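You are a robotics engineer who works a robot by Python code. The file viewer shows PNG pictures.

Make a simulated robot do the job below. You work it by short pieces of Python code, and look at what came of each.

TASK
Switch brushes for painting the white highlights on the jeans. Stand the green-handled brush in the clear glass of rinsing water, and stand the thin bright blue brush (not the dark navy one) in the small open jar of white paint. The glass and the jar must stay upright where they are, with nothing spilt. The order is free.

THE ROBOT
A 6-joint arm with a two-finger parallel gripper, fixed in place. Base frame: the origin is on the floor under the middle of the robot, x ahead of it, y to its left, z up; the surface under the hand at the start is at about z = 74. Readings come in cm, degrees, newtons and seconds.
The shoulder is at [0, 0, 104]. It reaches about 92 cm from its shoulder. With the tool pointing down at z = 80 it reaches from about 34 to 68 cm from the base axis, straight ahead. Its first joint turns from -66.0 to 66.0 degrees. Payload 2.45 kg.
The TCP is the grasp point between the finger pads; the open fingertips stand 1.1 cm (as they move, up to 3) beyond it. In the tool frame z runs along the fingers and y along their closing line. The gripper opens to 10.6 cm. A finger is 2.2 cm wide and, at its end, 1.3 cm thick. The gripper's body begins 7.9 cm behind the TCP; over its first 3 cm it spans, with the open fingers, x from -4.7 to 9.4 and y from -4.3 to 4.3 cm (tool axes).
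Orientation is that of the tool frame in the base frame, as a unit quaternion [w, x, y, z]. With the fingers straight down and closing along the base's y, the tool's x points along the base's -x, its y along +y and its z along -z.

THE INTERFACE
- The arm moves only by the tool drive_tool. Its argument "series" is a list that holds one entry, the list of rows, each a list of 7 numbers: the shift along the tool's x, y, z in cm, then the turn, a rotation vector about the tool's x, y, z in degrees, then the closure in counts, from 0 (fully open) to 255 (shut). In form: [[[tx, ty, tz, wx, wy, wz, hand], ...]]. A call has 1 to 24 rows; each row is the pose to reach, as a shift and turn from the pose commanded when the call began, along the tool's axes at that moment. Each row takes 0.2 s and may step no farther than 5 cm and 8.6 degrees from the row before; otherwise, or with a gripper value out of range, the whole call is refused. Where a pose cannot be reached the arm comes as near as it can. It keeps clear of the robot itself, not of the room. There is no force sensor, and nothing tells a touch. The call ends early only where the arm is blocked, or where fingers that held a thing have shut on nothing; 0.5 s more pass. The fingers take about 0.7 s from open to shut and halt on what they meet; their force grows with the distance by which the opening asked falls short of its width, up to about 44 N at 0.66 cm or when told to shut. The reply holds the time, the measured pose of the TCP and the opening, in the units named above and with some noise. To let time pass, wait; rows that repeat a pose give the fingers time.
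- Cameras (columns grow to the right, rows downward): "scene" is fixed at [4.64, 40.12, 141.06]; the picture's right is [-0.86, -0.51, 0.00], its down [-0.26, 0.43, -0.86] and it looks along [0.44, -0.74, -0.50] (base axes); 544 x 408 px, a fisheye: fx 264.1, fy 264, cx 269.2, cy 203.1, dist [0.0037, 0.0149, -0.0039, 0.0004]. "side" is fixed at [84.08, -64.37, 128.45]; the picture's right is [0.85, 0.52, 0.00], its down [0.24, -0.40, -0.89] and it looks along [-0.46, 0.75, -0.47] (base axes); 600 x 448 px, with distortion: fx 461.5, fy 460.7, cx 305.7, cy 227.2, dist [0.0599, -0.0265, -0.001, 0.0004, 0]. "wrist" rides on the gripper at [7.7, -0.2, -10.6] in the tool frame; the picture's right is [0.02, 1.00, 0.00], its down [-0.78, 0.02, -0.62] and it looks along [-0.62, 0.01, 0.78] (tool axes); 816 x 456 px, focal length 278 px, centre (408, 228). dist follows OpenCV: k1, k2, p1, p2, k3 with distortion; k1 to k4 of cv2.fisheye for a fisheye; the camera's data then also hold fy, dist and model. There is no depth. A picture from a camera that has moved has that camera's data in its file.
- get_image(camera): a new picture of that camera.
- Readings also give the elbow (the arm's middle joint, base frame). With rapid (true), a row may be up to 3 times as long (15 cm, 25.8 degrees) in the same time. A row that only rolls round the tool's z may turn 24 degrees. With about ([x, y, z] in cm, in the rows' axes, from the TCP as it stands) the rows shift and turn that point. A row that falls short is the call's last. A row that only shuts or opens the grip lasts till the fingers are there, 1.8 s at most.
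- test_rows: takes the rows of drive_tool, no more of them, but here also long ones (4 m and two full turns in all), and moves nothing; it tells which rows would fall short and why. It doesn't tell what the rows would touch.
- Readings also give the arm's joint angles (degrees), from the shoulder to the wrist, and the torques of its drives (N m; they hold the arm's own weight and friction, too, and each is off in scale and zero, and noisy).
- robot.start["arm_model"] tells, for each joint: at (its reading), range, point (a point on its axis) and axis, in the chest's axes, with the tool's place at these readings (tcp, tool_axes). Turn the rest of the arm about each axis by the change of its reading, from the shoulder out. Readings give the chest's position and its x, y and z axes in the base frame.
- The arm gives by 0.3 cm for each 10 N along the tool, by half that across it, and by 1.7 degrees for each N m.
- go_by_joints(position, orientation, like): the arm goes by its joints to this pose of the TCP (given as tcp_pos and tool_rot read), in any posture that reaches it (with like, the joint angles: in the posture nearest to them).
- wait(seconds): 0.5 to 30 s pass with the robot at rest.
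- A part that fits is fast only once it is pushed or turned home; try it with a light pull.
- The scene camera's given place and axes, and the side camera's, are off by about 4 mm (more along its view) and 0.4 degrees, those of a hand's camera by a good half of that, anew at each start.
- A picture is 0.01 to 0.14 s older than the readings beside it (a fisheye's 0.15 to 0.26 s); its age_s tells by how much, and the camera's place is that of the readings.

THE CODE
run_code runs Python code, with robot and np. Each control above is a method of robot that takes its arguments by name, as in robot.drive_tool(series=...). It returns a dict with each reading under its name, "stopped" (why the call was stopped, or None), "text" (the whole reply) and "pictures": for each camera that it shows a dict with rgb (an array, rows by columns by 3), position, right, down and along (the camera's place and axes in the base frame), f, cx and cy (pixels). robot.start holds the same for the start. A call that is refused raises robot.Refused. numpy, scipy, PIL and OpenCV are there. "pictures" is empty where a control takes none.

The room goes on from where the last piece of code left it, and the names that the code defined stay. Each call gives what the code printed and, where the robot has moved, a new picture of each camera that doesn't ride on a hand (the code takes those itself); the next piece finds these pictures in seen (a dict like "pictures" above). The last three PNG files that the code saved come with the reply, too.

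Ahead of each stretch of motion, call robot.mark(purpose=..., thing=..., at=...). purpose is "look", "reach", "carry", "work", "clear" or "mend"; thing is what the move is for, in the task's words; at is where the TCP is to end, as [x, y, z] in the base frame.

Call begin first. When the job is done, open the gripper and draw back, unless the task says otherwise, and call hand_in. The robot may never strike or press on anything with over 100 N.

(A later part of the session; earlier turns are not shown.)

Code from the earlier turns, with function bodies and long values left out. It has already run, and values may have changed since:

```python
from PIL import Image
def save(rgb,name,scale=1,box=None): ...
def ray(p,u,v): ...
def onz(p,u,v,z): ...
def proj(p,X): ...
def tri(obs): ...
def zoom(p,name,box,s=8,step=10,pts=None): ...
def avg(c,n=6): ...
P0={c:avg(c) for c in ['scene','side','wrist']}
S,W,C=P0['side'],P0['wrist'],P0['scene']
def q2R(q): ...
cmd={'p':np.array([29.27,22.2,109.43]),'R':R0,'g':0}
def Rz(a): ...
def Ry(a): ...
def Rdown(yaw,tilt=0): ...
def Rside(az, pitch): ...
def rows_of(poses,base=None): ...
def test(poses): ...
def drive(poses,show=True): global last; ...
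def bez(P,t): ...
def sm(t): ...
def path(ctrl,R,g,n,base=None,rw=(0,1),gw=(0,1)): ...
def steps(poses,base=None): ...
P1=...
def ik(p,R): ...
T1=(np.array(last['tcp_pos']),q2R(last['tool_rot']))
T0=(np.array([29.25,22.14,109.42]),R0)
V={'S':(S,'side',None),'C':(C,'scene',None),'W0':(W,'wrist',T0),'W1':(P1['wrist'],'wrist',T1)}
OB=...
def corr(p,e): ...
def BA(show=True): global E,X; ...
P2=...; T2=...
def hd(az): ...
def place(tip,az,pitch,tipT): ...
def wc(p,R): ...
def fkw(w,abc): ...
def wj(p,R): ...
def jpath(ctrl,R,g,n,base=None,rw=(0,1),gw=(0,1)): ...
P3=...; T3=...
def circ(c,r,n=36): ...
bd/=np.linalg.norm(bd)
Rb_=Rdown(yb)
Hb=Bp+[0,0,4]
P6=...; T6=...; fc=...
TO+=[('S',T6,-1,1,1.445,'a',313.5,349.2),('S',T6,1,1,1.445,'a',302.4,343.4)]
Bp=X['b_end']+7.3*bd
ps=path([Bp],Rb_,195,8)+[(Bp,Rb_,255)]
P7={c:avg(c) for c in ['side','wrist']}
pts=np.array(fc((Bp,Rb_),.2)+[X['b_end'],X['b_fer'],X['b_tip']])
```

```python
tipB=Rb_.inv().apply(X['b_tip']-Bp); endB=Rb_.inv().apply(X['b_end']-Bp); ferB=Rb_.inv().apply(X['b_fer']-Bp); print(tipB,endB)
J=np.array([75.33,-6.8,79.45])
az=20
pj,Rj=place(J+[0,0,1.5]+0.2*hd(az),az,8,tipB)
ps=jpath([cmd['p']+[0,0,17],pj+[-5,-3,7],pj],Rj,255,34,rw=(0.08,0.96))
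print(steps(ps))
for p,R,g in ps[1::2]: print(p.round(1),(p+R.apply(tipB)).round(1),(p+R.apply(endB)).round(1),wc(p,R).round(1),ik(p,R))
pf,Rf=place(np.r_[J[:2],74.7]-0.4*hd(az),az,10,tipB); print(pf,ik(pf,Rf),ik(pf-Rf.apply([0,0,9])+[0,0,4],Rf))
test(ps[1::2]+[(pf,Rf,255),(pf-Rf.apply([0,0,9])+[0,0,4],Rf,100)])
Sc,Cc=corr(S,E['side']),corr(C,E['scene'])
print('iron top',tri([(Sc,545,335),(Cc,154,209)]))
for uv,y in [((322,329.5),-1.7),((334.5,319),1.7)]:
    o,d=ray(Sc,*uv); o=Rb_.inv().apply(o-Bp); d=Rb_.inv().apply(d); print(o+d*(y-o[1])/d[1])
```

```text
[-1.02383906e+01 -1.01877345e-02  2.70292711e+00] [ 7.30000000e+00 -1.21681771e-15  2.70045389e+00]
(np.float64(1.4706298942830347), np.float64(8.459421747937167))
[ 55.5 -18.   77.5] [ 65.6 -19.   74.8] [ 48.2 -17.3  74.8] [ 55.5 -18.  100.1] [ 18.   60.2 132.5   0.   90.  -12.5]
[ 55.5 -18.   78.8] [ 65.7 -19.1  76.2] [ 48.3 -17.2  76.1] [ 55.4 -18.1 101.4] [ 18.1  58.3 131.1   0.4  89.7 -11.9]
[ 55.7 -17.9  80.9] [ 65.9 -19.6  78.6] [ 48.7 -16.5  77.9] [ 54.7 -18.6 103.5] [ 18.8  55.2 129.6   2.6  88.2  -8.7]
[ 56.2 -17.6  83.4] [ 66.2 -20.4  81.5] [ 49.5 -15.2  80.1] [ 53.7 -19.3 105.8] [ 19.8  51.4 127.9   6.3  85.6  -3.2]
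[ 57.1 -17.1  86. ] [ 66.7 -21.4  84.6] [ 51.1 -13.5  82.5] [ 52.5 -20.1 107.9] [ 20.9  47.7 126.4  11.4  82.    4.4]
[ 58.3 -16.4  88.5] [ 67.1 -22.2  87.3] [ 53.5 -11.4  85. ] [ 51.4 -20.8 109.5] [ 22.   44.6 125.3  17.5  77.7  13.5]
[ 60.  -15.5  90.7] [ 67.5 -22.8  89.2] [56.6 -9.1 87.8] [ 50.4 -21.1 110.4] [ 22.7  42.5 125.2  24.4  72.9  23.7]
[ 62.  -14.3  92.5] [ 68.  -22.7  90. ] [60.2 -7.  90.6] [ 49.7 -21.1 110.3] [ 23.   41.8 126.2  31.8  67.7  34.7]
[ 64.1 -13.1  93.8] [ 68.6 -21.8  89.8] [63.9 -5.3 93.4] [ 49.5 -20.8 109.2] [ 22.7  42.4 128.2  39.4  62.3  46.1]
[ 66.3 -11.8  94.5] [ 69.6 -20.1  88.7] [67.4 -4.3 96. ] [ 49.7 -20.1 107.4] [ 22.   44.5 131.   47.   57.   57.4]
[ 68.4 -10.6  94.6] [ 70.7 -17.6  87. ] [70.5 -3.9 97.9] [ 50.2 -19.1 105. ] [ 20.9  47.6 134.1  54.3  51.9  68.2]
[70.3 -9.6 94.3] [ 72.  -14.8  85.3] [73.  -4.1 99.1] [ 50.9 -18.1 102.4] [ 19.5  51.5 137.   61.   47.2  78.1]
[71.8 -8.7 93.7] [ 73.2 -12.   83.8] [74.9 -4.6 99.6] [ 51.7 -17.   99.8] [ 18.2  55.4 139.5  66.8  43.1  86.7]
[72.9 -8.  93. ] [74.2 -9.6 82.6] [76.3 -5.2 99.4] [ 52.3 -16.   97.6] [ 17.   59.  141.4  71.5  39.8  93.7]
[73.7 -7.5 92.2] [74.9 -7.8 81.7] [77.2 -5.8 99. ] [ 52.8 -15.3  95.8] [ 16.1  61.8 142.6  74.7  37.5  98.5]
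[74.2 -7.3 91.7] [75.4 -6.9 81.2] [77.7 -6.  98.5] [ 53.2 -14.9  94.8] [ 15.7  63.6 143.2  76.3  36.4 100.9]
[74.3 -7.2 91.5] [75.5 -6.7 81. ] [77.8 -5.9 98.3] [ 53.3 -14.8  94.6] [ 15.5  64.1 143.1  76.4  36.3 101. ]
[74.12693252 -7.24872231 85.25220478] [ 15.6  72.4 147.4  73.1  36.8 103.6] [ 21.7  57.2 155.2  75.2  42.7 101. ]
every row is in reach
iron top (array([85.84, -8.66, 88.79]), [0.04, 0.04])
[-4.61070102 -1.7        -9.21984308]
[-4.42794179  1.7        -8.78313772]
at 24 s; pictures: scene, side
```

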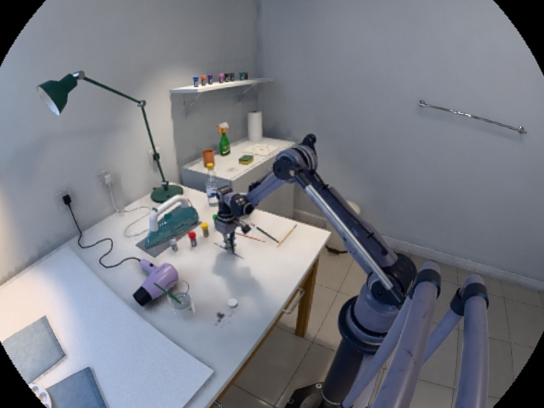

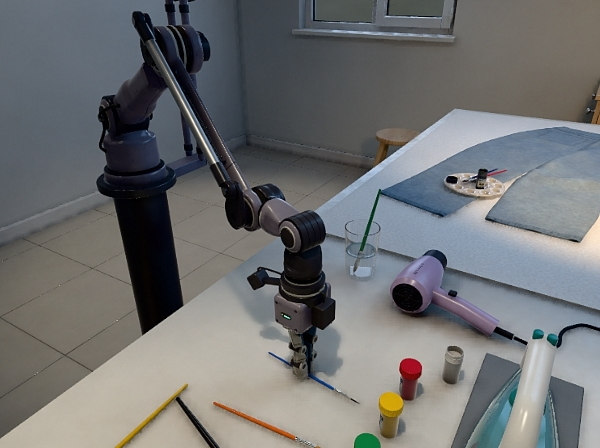

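```python
def retime(dense,n,base=None,ramp=3):
    b=base or cmd; L=[(b['p'],b['R'],b['g'])]+dense
    ds=[np.hypot(np.linalg.norm(a[0]-c[0])/4.5,np.degrees((a[1].inv()*c[1]).magnitude())/8.5) for a,c in zip(L,L[1:])]
    s=np.r_[0,np.cumsum(ds)]; v=np.minimum(1,np.minimum(np.arange(1,n+1),np.arange(n,0,-1))/ramp); u=np.cumsum(v)/v.sum()*s[-1]
    out=[L[min(len(L)-1,int(np.argmin(abs(s-x))))] for x in u]; out[-1]=L[-1]; return out
az=30
pj,Rj=place(J+[0,0,1.6]+0.2*hd(az),az,9,tipB)
dense=jpath([cmd['p']+[0,0,17],pj+[-4,-2.5,8],pj],Rj,255,400,rw=(0.06,0.97))
ps=retime(dense,24); print(steps(ps))
for p,R,g in ps: print(p.round(1),(p+R.apply(tipB)).round(1),ik(p,R))
t=test(ps)
tips=np.array([p+R.apply(tipB) for p,R,g in ps])
if 'every row' in t['text'] and steps(ps)[1]<8.6 and steps(ps)[0]<5 and tips[tips[:,0]>67.5,2].min()>81:
    robot.mark(purpose='carry',thing='thin bright blue brush',at=[74.2,-7.4,85.3])
    drive(ps)
    T8=(np.array(last['tcp_pos']),q2R(last['tool_rot']))
    P8={c:avg(c) for c in ['side','wrist','scene']}
    save(P8['wrist']['rgb'],'a.png',1.6)
    pts=np.vstack([circ(J,1.2,16),pj+Rj.apply(tipB),pj+Rj.apply(ferB),pj+Rj.apply(endB)])
    zoom(corr(P8['side'],E['side']),'b.png',(420,290,510,395),10,pts=pts)
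    zoom(corr(P8['wrist'],E['wrist']),'c.png',(365,250,445,360),10,pts=pts)
```

```text
(np.float64(2.2442650099081867), np.float64(8.070116592431553))
[ 55.5 -18.   78.3] [ 65.7 -19.1  75.6] [ 18.1  59.  131.7   0.4  89.8 -12. ]
[ 55.6 -17.9  80.1] [ 65.8 -19.6  77.7] [ 18.8  56.3 130.3   2.4  88.8  -9.2]
[ 56.  -17.7  82.3] [ 66.1 -20.3  80.2] [ 19.7  53.2 128.5   5.7  87.   -4.5]
[ 56.5 -17.5  84.2] [ 66.3 -20.9  82.4] [ 20.6  50.7 127.    9.   85.3   0.2]
[ 57.1 -17.1  85.9] [ 66.6 -21.4  84.2] [ 21.3  48.7 125.6  12.4  83.5   5.1]
[ 57.8 -16.7  87.5] [ 66.9 -21.9  85.8] [ 22.   47.1 124.4  16.   81.6  10.1]
[ 58.7 -16.2  89. ] [ 67.3 -22.2  87.2] [ 22.6  45.8 123.5  19.9  79.6  15.6]
[ 59.6 -15.7  90.2] [ 67.6 -22.4  88.2] [ 22.9  44.9 122.8  23.3  77.7  20.5]
[ 60.6 -15.2  91.3] [ 67.9 -22.5  89. ] [ 23.2  44.4 122.4  27.   75.8  25.7]
[ 61.6 -14.6  92.3] [ 68.3 -22.3  89.5] [ 23.4  44.2 122.3  30.7  73.9  30.9]
[ 62.8 -14.   93.2] [ 68.7 -22.   89.7] [ 23.5  44.3 122.5  34.5  71.9  36.3]
[ 63.8 -13.4  93.8] [ 69.1 -21.6  89.7] [ 23.5  44.7 122.9  38.1  70.   41.3]
[ 65.  -12.8  94.4] [ 69.6 -20.9  89.5] [ 23.3  45.5 123.5  41.9  68.   46.8]
[ 66.  -12.2  94.8] [ 70.1 -20.1  89.1] [ 23.1  46.4 124.3  45.4  66.2  51.8]
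[ 67.2 -11.5  95. ] [ 70.7 -19.1  88.5] [ 22.8  47.7 125.4  49.2  64.2  57.1]
[ 68.3 -10.9  95.2] [ 71.3 -17.9  87.8] [ 22.4  49.2 126.6  52.9  62.2  62.3]
[ 69.4 -10.3  95.1] [ 71.9 -16.5  87. ] [ 22.   51.1 128.   56.8  60.2  67.8]
[70.4 -9.7 95. ] [ 72.6 -15.1  86.1] [ 21.5  53.1 129.4  60.4  58.3  73. ]
[71.3 -9.2 94.7] [ 73.1 -13.6  85.2] [ 20.9  55.2 130.8  63.9  56.5  77.8]
[72.2 -8.7 94.2] [ 73.8 -11.9  84.3] [ 20.4  57.7 132.4  67.5  54.6  83. ]
[73.  -8.2 93.6] [ 74.3 -10.2  83.3] [ 19.8  60.3 134.   71.1  52.7  88.1]
[73.8 -7.7 92.8] [74.9 -8.4 82.3] [ 19.1  63.3 135.7  74.8  50.8  93.3]
[74.3 -7.4 92.1] [75.2 -7.3 81.6] [ 18.7  65.4 136.8  77.   49.6  96.4]
[74.6 -7.2 91.6] [75.5 -6.7 81. ] [ 18.4  66.8 137.2  78.   49.   97.9]
every row is in reach
stopped stopped in row 8: the held thing left the tool; the commanded pose is now the measured one t 26.1 tcp [59.14, -16.04, 89.26] cmd [74.58 -7.24 91.59] rot err [ 55.81 -36.08 -95.63] w 0.0 
 q [22.6, 45.7, 0.0, 123.3, 20.8, 79.1, 16.9] tau [0.35, -13.64, -0.3, -9.82, 0.43, -0.25, 0.07]
at 26 s; pictures: scene, side, a.png, b.png, c.png
```

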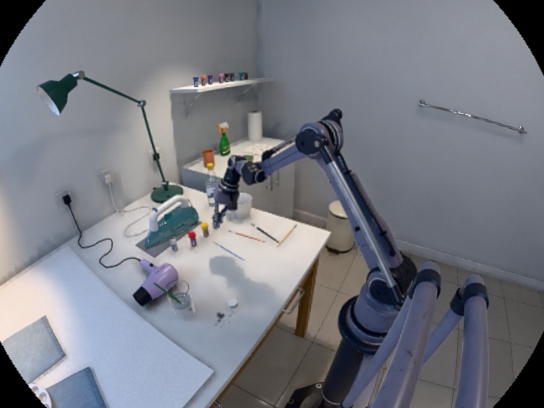

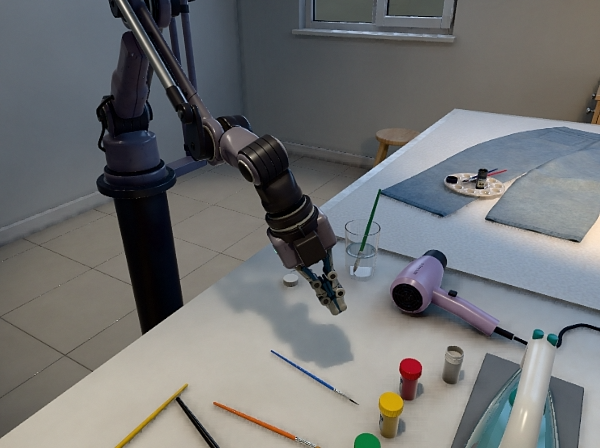

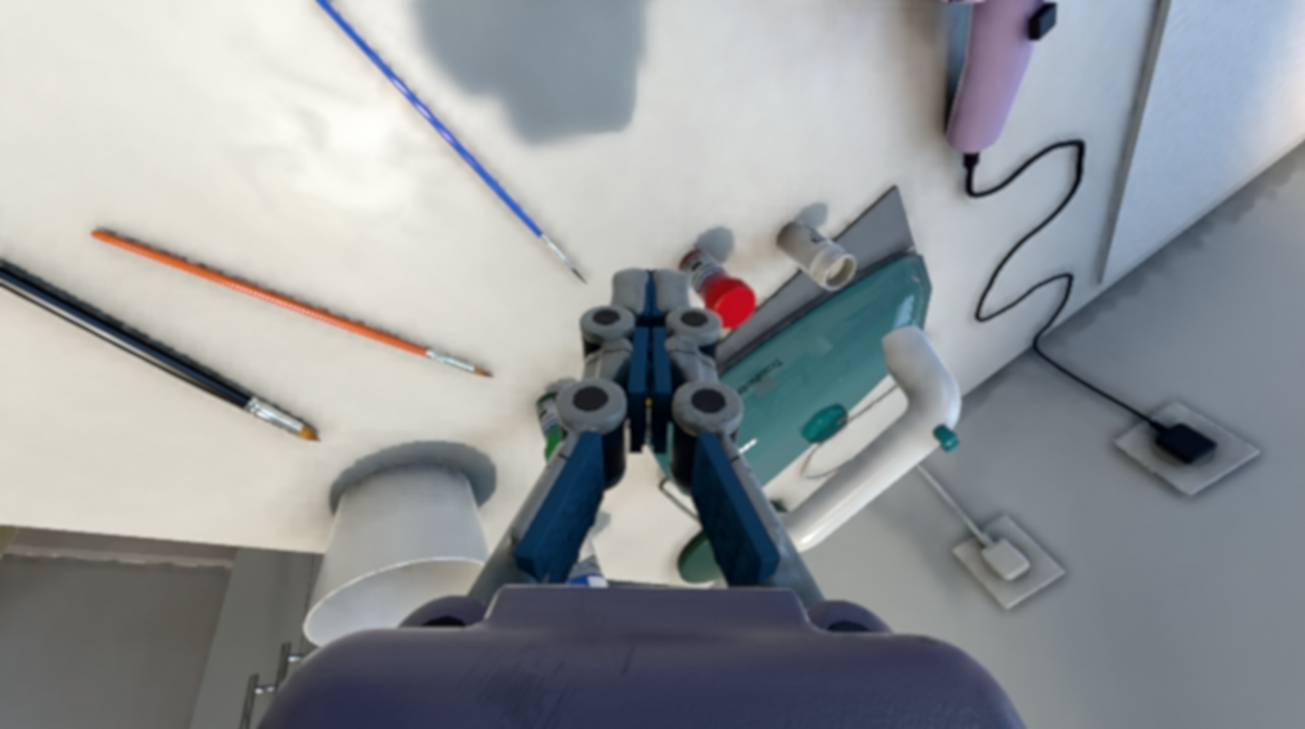

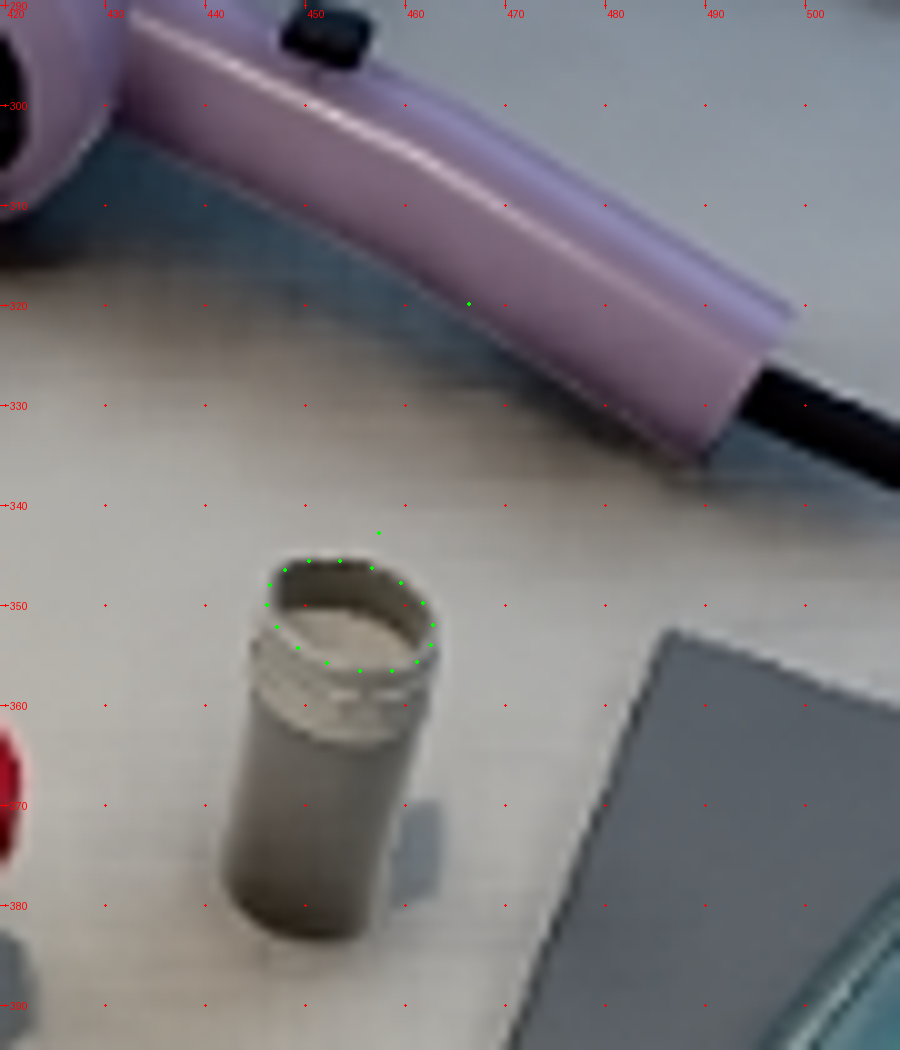

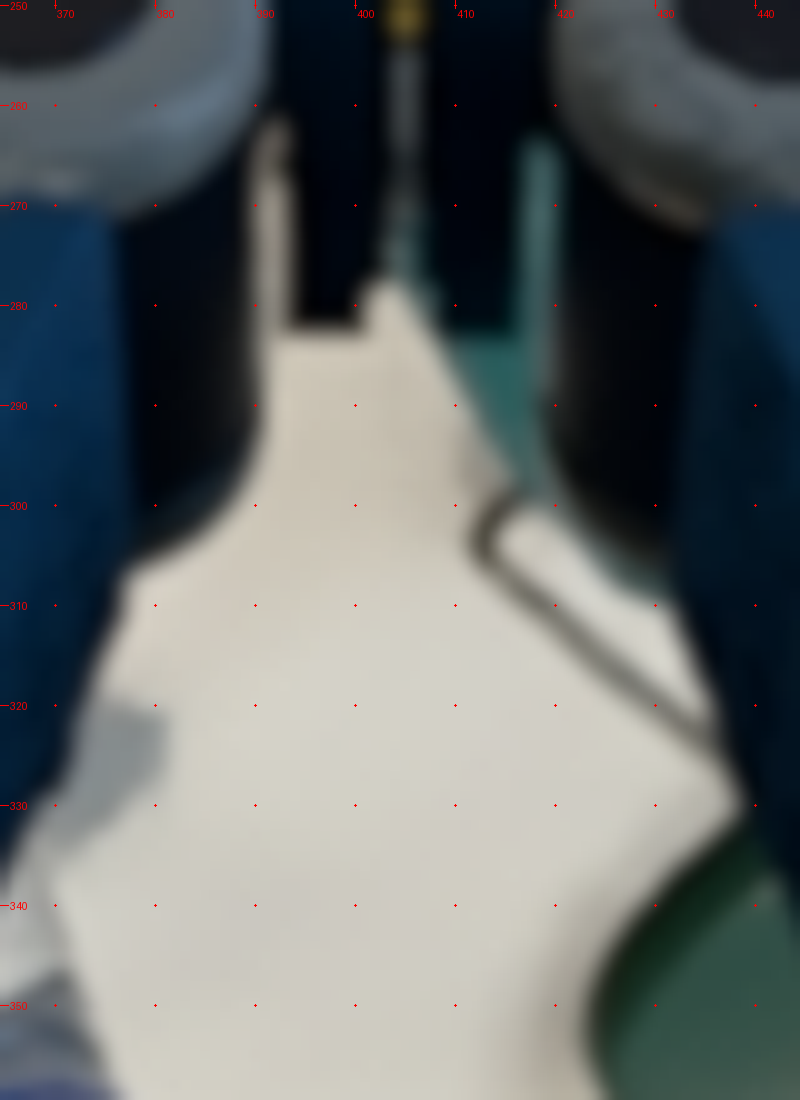

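```python
cmd.update(p=T8[0].copy(),R=T8[1],g=255)
print(last['text'])
ims=[]
for P in (P6,P2,P7,P8):
    zoom(P['wrist'],'t.png',(330,155,480,215),8,step=5); ims.append(np.array(Image.open('t.png')))
Image.fromarray(np.vstack(ims[:2])).save('a.png'); Image.fromarray(np.vstack(ims[2:])).save('b.png')
from scipy import ndimage as ndi
def blob(P,u,v,r=13,rv=8):
    g=P['wrist']['rgb'].mean(2)[v-rv:v+rv+1,u-r:u+r+1]; g=ndi.zoom(g,4,order=1)
    c=g[g.shape[0]//2,g.shape[1]//2]; m=g<c+0.5*(np.percentile(g,70)-c); l,n=ndi.label(m); y,x=ndi.center_of_mass(l==l[g.shape[0]//2,g.shape[1]//2])
    return round(u-r+x*2*r/(g.shape[1]-1),2),round(v-rv+y*2*rv/(g.shape[0]-1),2)
for n,P,a in [('2.9',P6,[(343,195),(468,197),(324,244),(486,246)]),('.81',P2,[(369,197),(442,198),(357,247),(454,249)]),('.44',P7,[(373,197),(439,198),(362,247),(449,249)]),('0',P8,[(379,198),(433,199),(368,249),(442,251)])]:
    print(n,[blob(P,*a[0]),blob(P,*a[1]),blob(P,*a[2],16,11),blob(P,*a[3],16,11)])
zoom(P8['side'],'c.png',(255,335,375,415),9)
```

```text
clock: 26.1
tcp_pos: [59.14, -16.04, 89.26]
tool_rot: [0.102, 0.346, 0.916, 0.174]
gripper_width: 0.0
joint angles: [22.6, 45.7, 0.0, 123.3, 20.8, 79.1, 16.9]
joint torques: [0.35, -13.64, -0.3, -9.82, 0.43, -0.25, 0.07]
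elbow: [20.77, -8.26, 125.72]
joints allow a turn about the tool's z of: [150.0, -190.0]
chest position: [0.07, -0.04, 104.07]
chest axes: [[1.0, 0.0, 0.0], [0.0, 1.0, 0.0], [0.0, 0.0, 1.0]]
stopped in row 8: the held thing left the tool; the commanded pose is now the measured one
2.9 [(np.float64(343.25), np.float64(194.75)), (np.float64(468.77), np.float64(197.25)), (np.float64(324.09), np.float64(243.91)), (np.float64(486.73), np.float64(246.93))]
.81 [(np.float64(369.42), np.float64(196.48)), (np.float64(442.65), np.float64(197.93)), (np.float64(357.02), np.float64(246.6)), (np.float64(453.9), np.float64(248.34))]
.44 [(np.float64(373.44), np.float64(197.11)), (np.float64(438.96), np.float64(198.32)), (np.float64(361.91), np.float64(247.64)), (np.float64(449.3), np.float64(249.18))]
0 [(np.float64(378.55), np.float64(198.05)), (np.float64(433.48), np.float64(199.14)), (np.float64(368.58), np.float64(249.1)), (np.float64(442.47), np.float64(250.38))]
at 26 s; pictures: a.png, b.png, c.png
```

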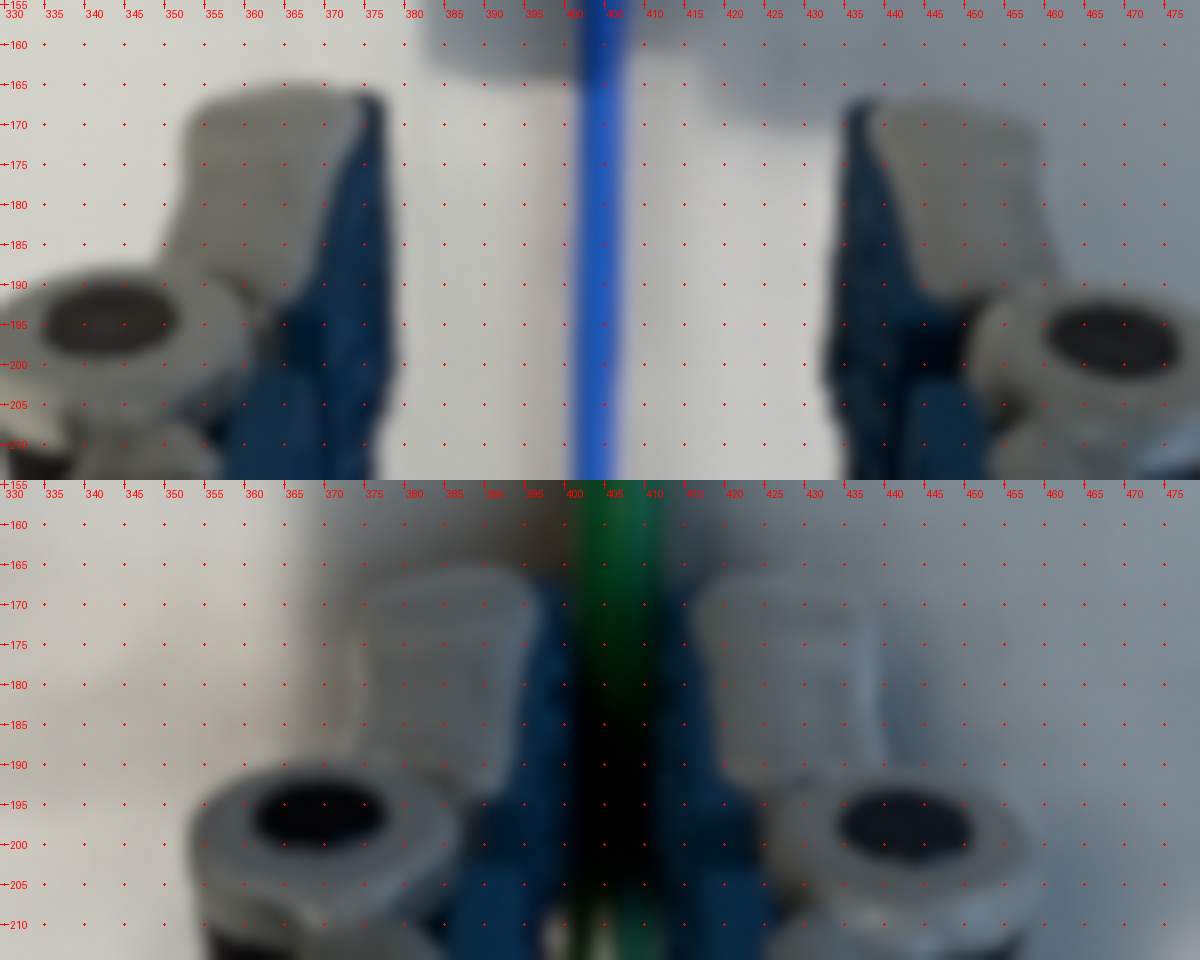

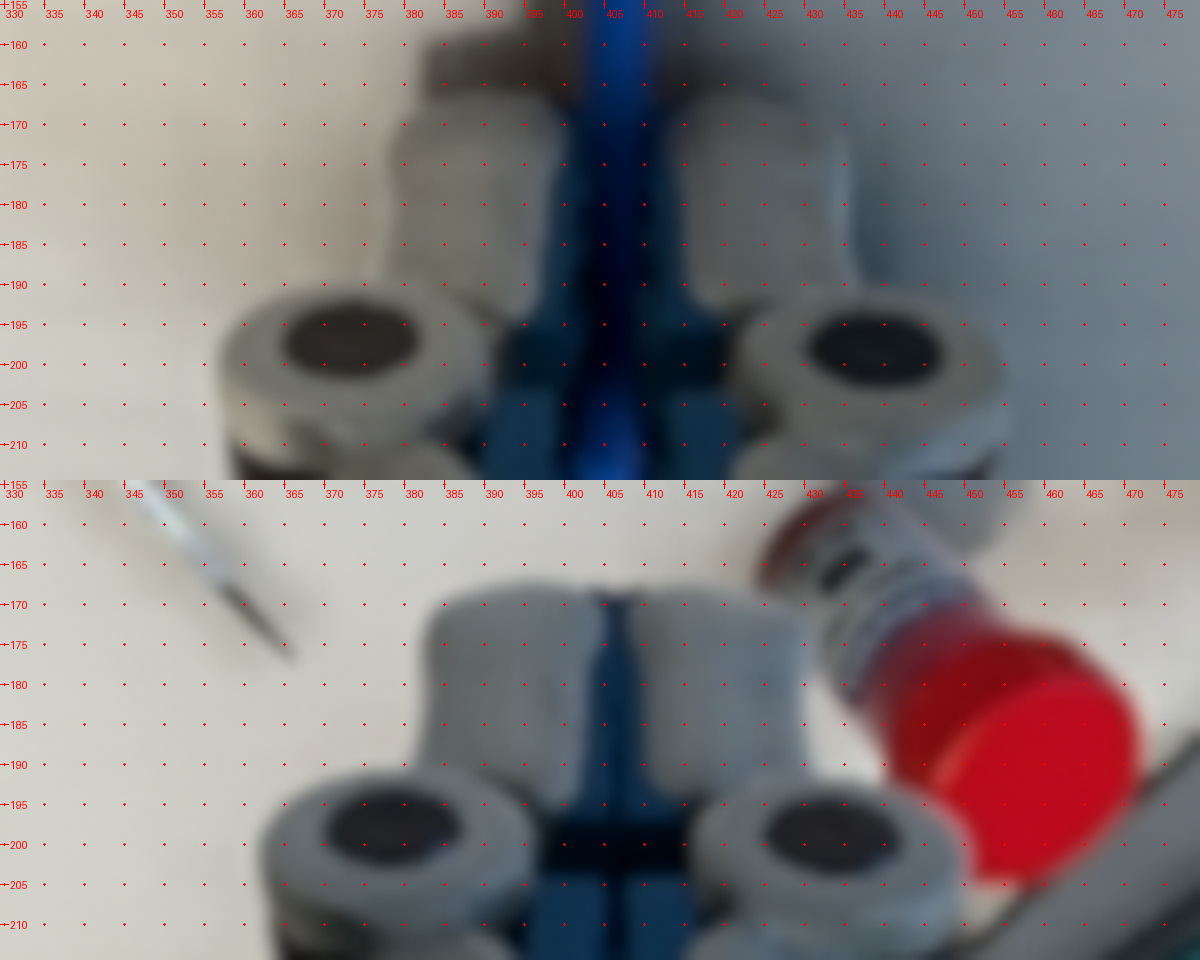

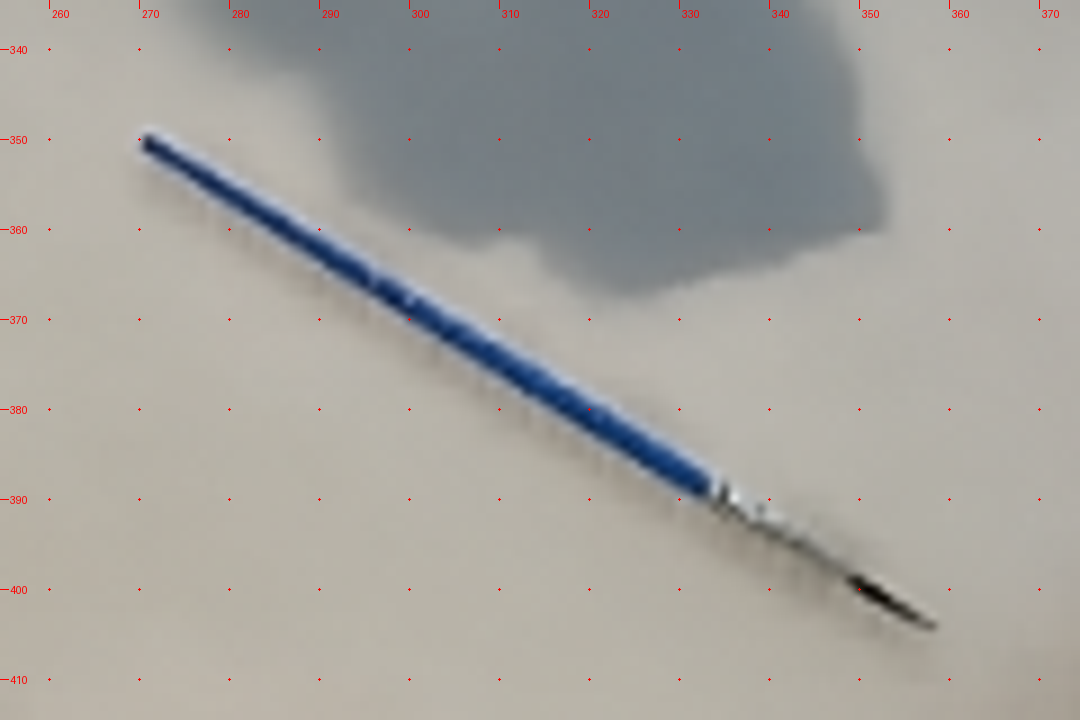

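```python
def drive(poses,show=True):
    global last
    r=robot.drive_tool(series=[rows_of(poses)]); last=r
    p,R,g=poses[-1]
    if r['stopped']: p,R=r['tcp_pos'],q2R(r['tool_rot'])
    cmd.update(p=np.array(p,float),R=R,g=g)
    if show: print('stopped',r['stopped'],'t',r['clock'],'tcp',r['tcp_pos'],'cmd',cmd['p'].round(2),'rot err',(R.inv()*q2R(r['tool_rot'])).as_rotvec(degrees=True).round(2),'w',r['gripper_width'],'\n q',r['joint angles'],'tau',r['joint torques'])
    return r
W8=corr(P8['wrist'],E['wrist'])
be=onz(Sc,270.5,350.2,74.25); bt=onz(Sc,358.8,404.3,74.25); bf=onz(Sc,333,388.8,74.3)
print(be,bf,bt,onz(W8,338,147,74.3),onz(W8,366.5,177.3,74.25))
bd=(bt-be)/np.linalg.norm(bt-be); yb=np.degrees(np.arctan2(bd[1],bd[0])); Rb_=Rdown(yb)
Bp=be+8.3*bd; Bp[2]=76.68; Hb=Bp+[0,0,2.0]
ps=jpath([Hb+[0.5,0,8],Hb+[0,0,4],Hb],Rb_,205,14,rw=(0,0.9),gw=(0,0.3)); print(steps(ps),yb,Bp)
if steps(ps)[1]<8.6:
    robot.mark(purpose='mend',thing='thin bright blue brush',at=Bp.round(1).tolist())
    drive(ps)
    T9=(np.array(last['tcp_pos']),q2R(last['tool_rot']))
    P9={c:avg(c) for c in ['side','wrist']}
    pts=np.array(fc((Hb,Rb_),1.1,2.95)+[be,bf,bt])
    zoom(corr(P9['side'],E['side']),'b.png',(255,315,375,415),9,pts=pts)
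    zoom(corr(P9['wrist'],E['wrist']),'c.png',(340,0,480,310),4,pts=pts)
```

```text
[ 48.30688783 -16.79959166  74.25      ] [ 61.17702732 -18.6450615   74.3       ] [ 65.71546425 -19.16281138  74.25      ] [ 61.44380082 -18.68960001  74.3       ] [ 65.87846126 -19.33748304  74.25      ]
(np.float64(1.2111011957232387), np.float64(4.884637462358536)) -7.730663915545276 [ 56.53145204 -17.91607883  76.68      ]
stopped None t 29.3 tcp [56.46, -17.85, 78.49] cmd [ 56.53 -17.92  78.68] rot err [-0.35 -0.09 -0.05] w 2.02 
 q [17.7, 60.0, 0.0, 129.7, 0.3, 89.9, -9.9] tau [-0.04, -14.34, -0.17, -8.78, 0.01, 0.01, 0.09]
at 29 s; pictures: scene, side, b.png, c.png
```

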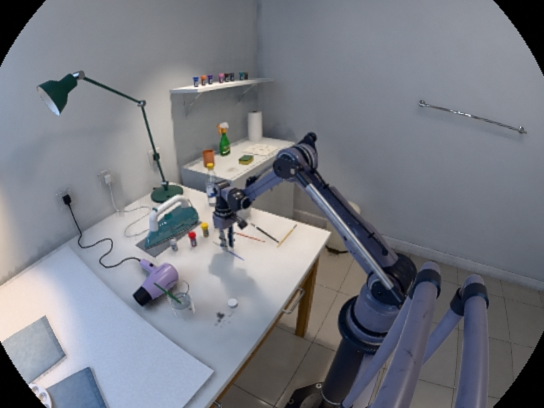

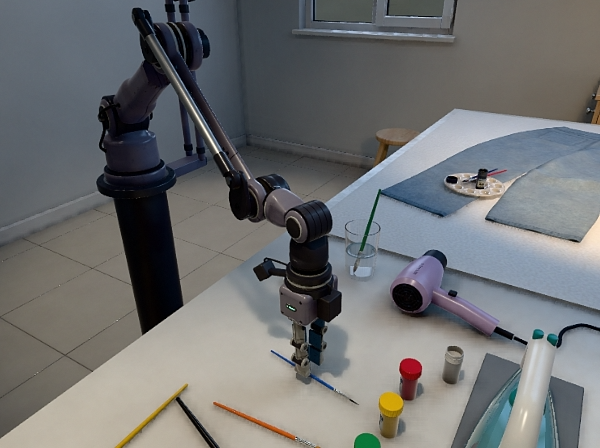

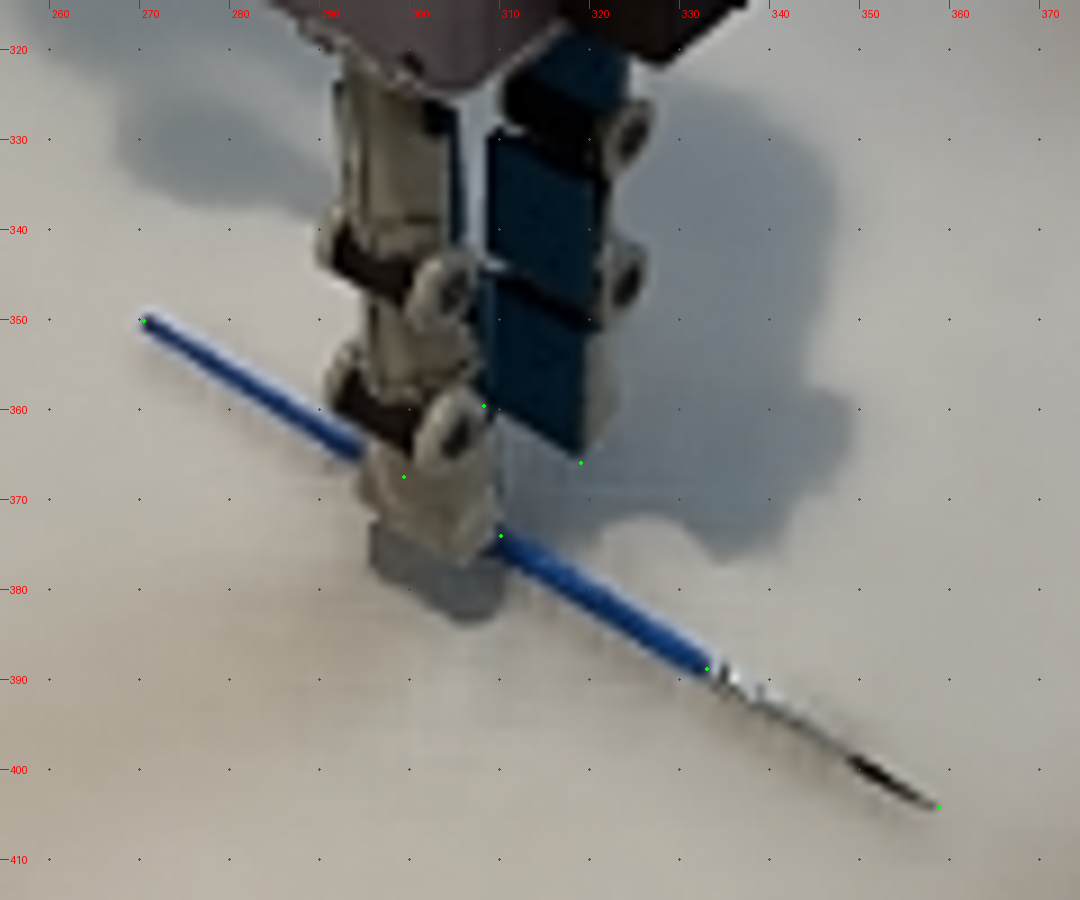

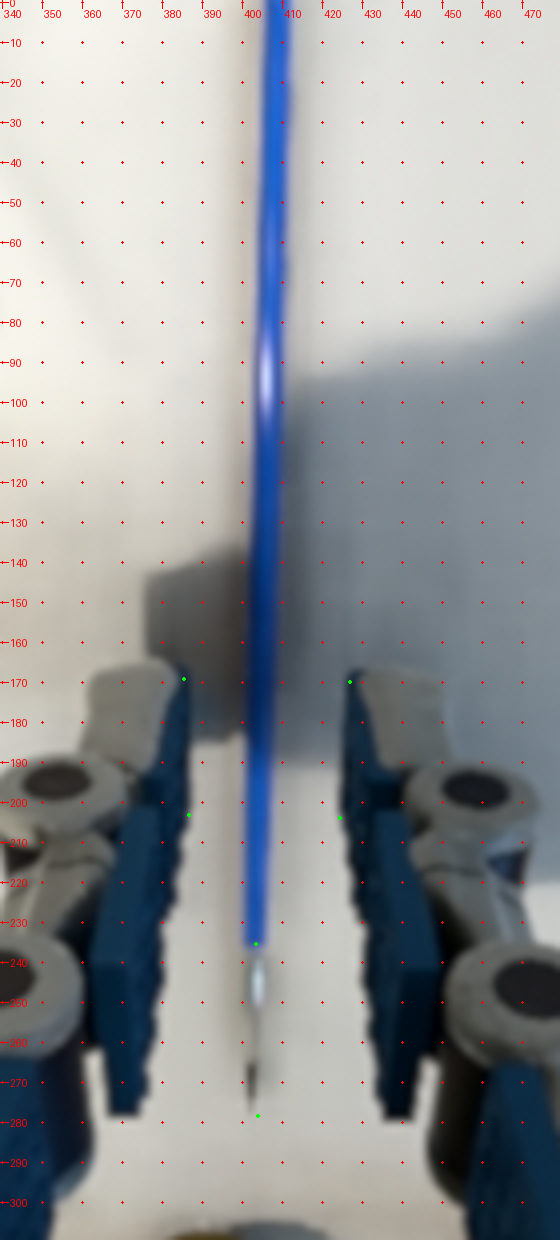

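```python
def fk(q):
    a=np.radians(q); r=31.2*np.sin(a[1])+28.8*np.sin(a[3])+10; z=104+31.2*np.cos(a[1])+28.8*np.cos(a[3])
    return fkw(np.array([r*np.cos(a[0]),-r*np.sin(a[0]),z]),q[4:])
print(fk(last['joint angles'])[0],fk([18.0, 60.9, 0.0, 133.1, 0.0, 89.9, -12.4])[0])
Bp=Bp+Rb_.apply([0,-0.05,0])
robot.mark(purpose='mend',thing='thin bright blue brush',at=Bp.round(1).tolist())
drive(path([Bp],Rb_,205,7))
print(fk(last['joint angles'])[0])
P10={c:avg(c) for c in ['side','wrist']}
pts=np.array(fc((Bp,Rb_),1.1,2.95)+[be,bf,bt])
zoom(corr(P10['side'],E['side']),'b.png',(275,335,345,395),15,pts=pts)
zoom(corr(P10['wrist'],E['wrist']),'c.png',(340,120,480,310),6,pts=pts)
```

```text
[ 56.450822   -17.89154273  78.60383107] [ 55.47494718 -18.02490298  76.89541361]
stopped None t 30.8 tcp [56.4, -17.9, 77.01] cmd [ 56.52 -17.97  76.68] rot err [-0.24 -0.1  -0.05] w 2.01 
 q [17.7, 62.0, 0.0, 131.5, 0.2, 89.9, -9.9] tau [-0.27, -12.72, -0.51, -6.84, -0.02, 0.06, 0.05]
[ 56.38089825 -17.91063122  76.96422748]
at 31 s; pictures: scene, side, b.png, c.png
```

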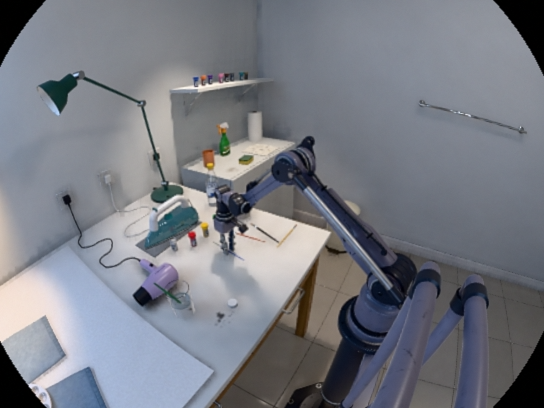

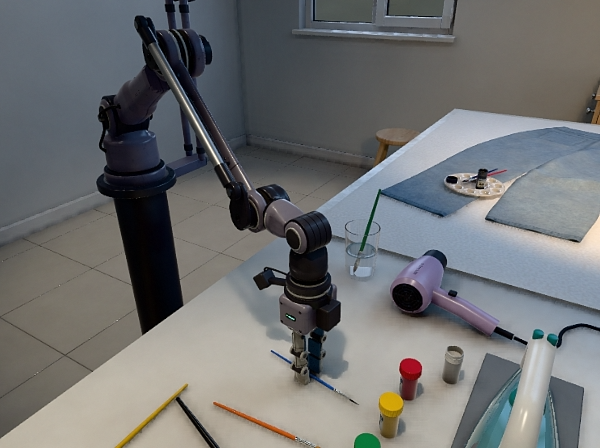

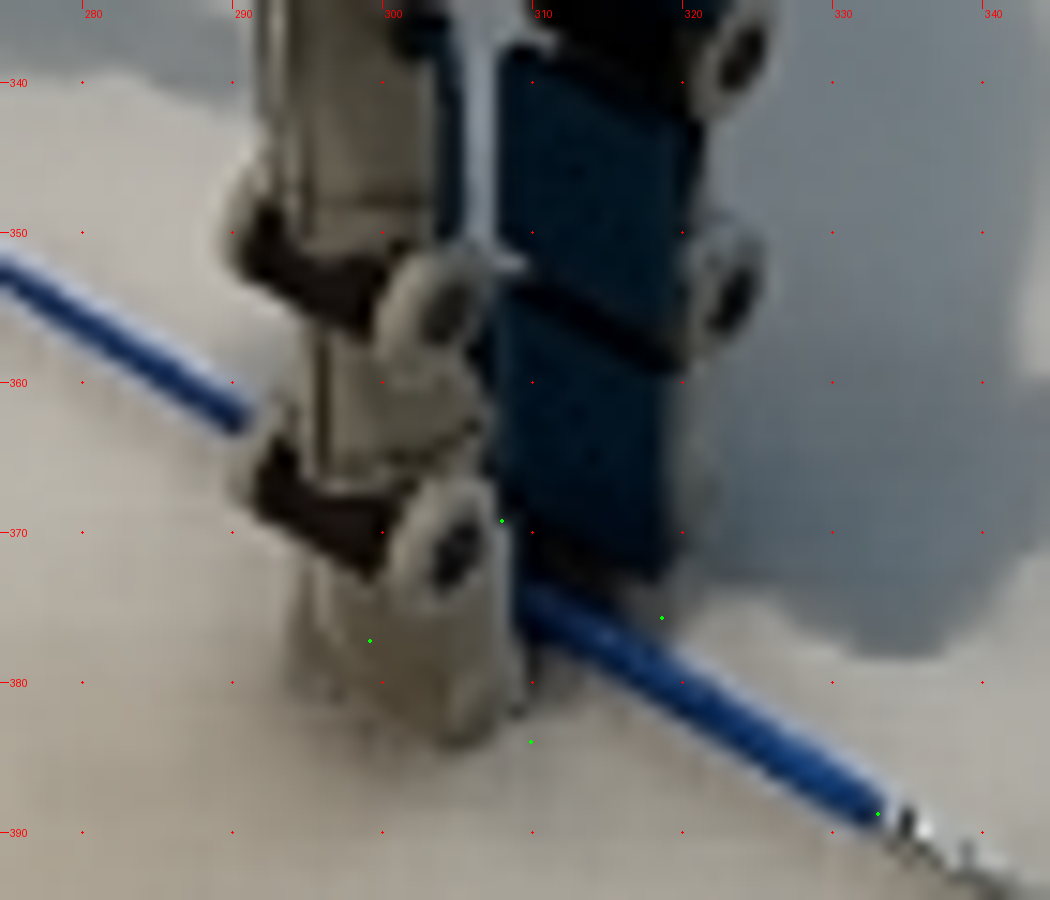

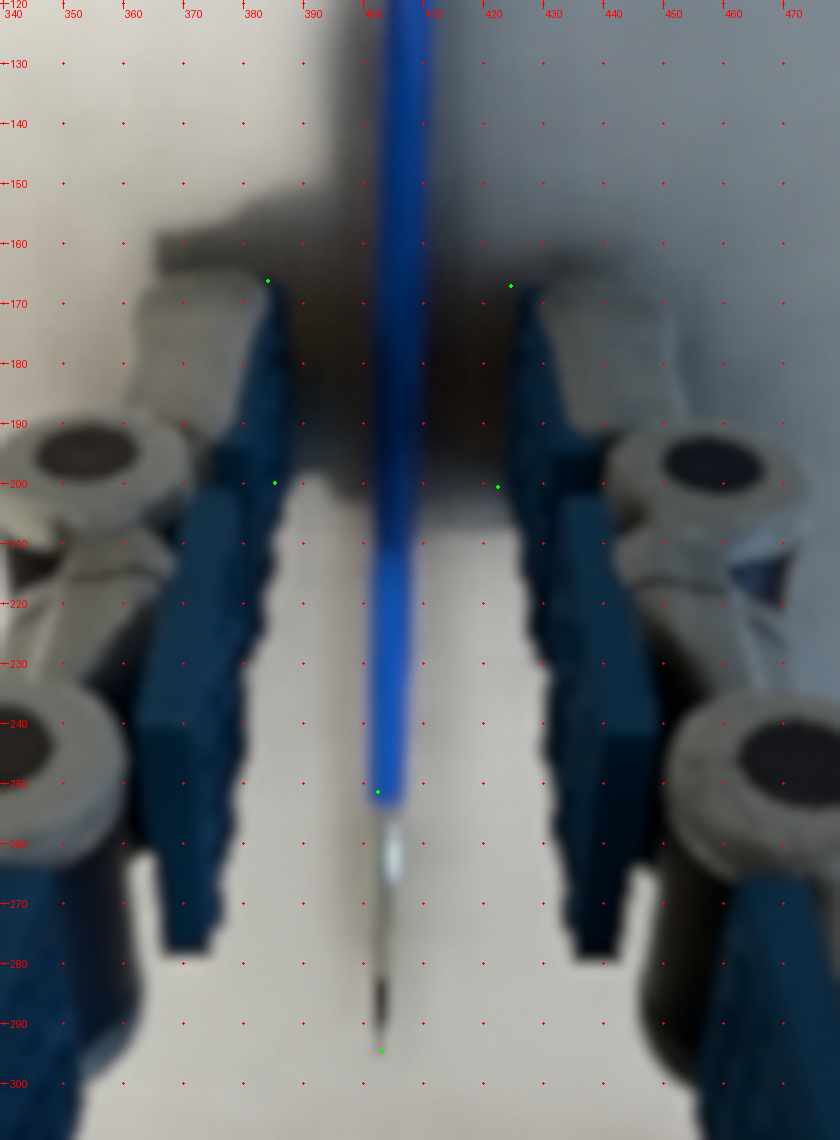

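```python
drive([(Bp,Rb_,249)])
print(fk(last['joint angles'])[0])
P11={c:avg(c) for c in ['side','wrist']}
zoom(corr(P11['side'],E['side']),'b.png',(255,315,375,415),9,pts=pts[4:])
zoom(corr(P11['wrist'],E['wrist']),'c.png',(340,120,480,310),6,pts=pts[4:])
```

```text
stopped None t 31.6 tcp [56.33, -18.0, 76.75] cmd [ 56.52 -17.97  76.68] rot err [-0.01 -0.11  0.18] w 0.44 
 q [17.6, 62.2, 0.0, 131.6, 0.0, 89.9, -9.7] tau [-0.09, -13.41, -0.09, -7.12, -0.01, 0.01, -0.05]
[ 56.40501569 -17.89272494  76.83022268]
at 32 s; pictures: scene, side, b.png, c.png
```

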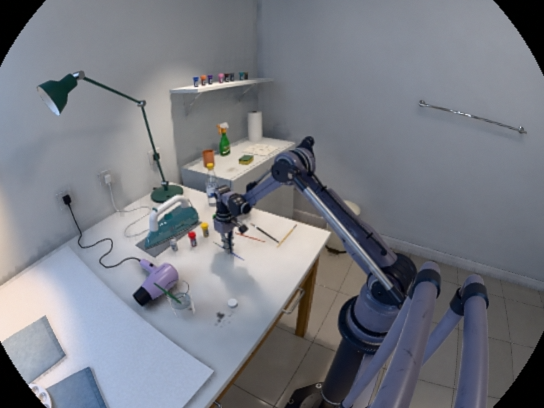

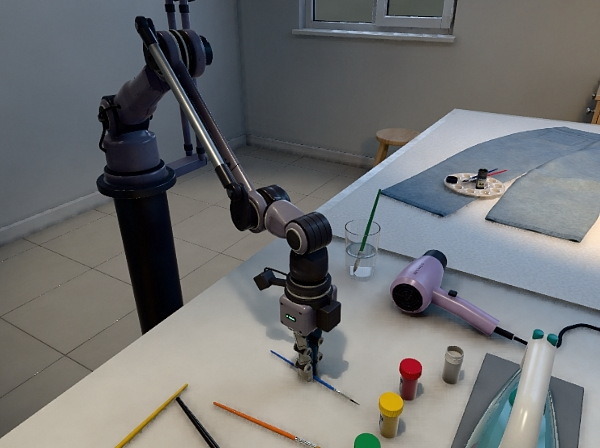

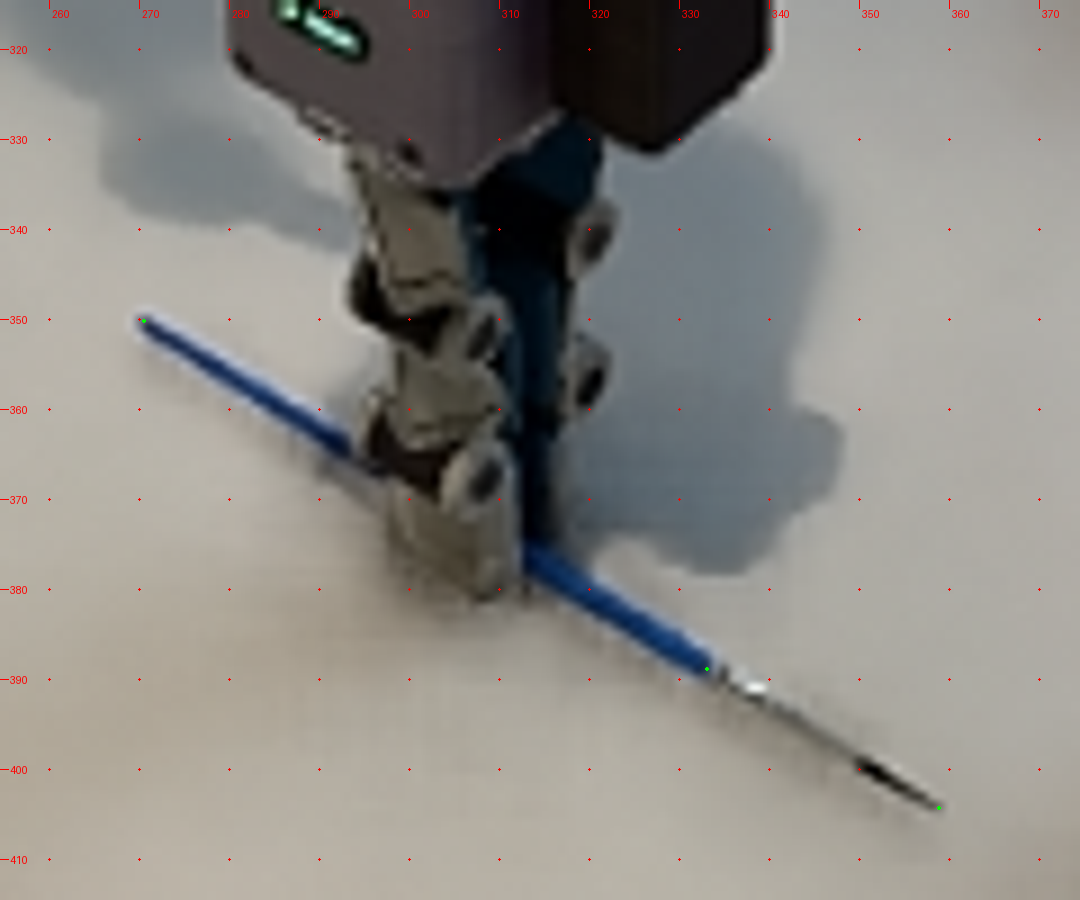

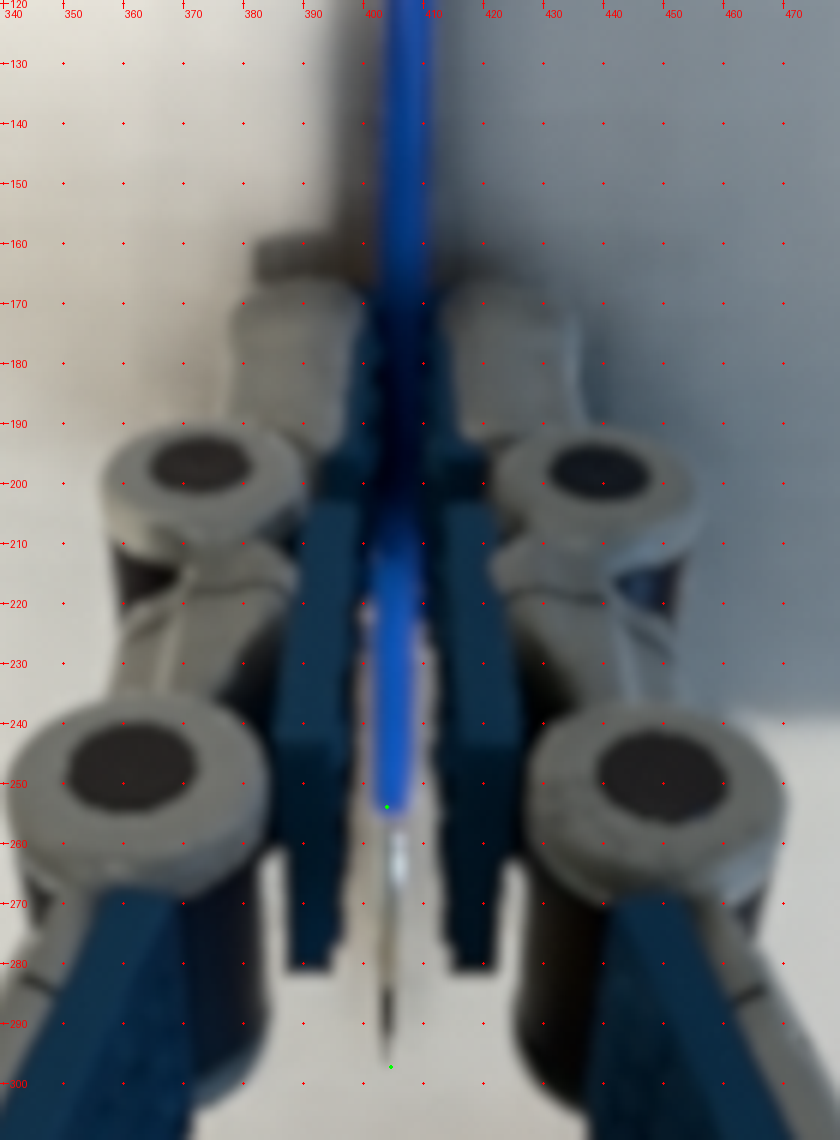

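```python
Bt=np.array([56.42,-17.92,76.82])
tipB=Rb_.inv().apply(bt-Bt); endB=Rb_.inv().apply(be-Bt); ferB=Rb_.inv().apply(bf-Bt); print(tipB)
robot.mark(purpose='carry',thing='thin bright blue brush',at=[74.2,-7.4,84.4])
drive(path([Bp+[0,0,0.5],Bp+[0,0,3.5]],Rb_,249,9))
P12={c:avg(c) for c in ['side','wrist']}
zoom(corr(P12['side'],E['side']),'b.png',(255,315,375,415),9,pts=np.array([cmd['p']+Rb_.apply(x) for x in (tipB,ferB,endB)]))
zoom(corr(P12['wrist'],E['wrist']),'c.png',(340,120,480,310),6)
```

```text
[-9.37815971  0.01887767  2.57      ]
stopped None t 33.7 tcp [56.35, -17.82, 80.19] cmd [ 56.52 -17.97  80.18] rot err [-0.01 -0.11  0.07] w 0.44 
 q [17.6, 58.0, 0.0, 128.1, 0.0, 89.9, -9.8] tau [-0.32, -14.53, -0.22, -9.32, 0.03, 0.02, 0.05]
at 34 s; pictures: scene, side, b.png, c.png
```

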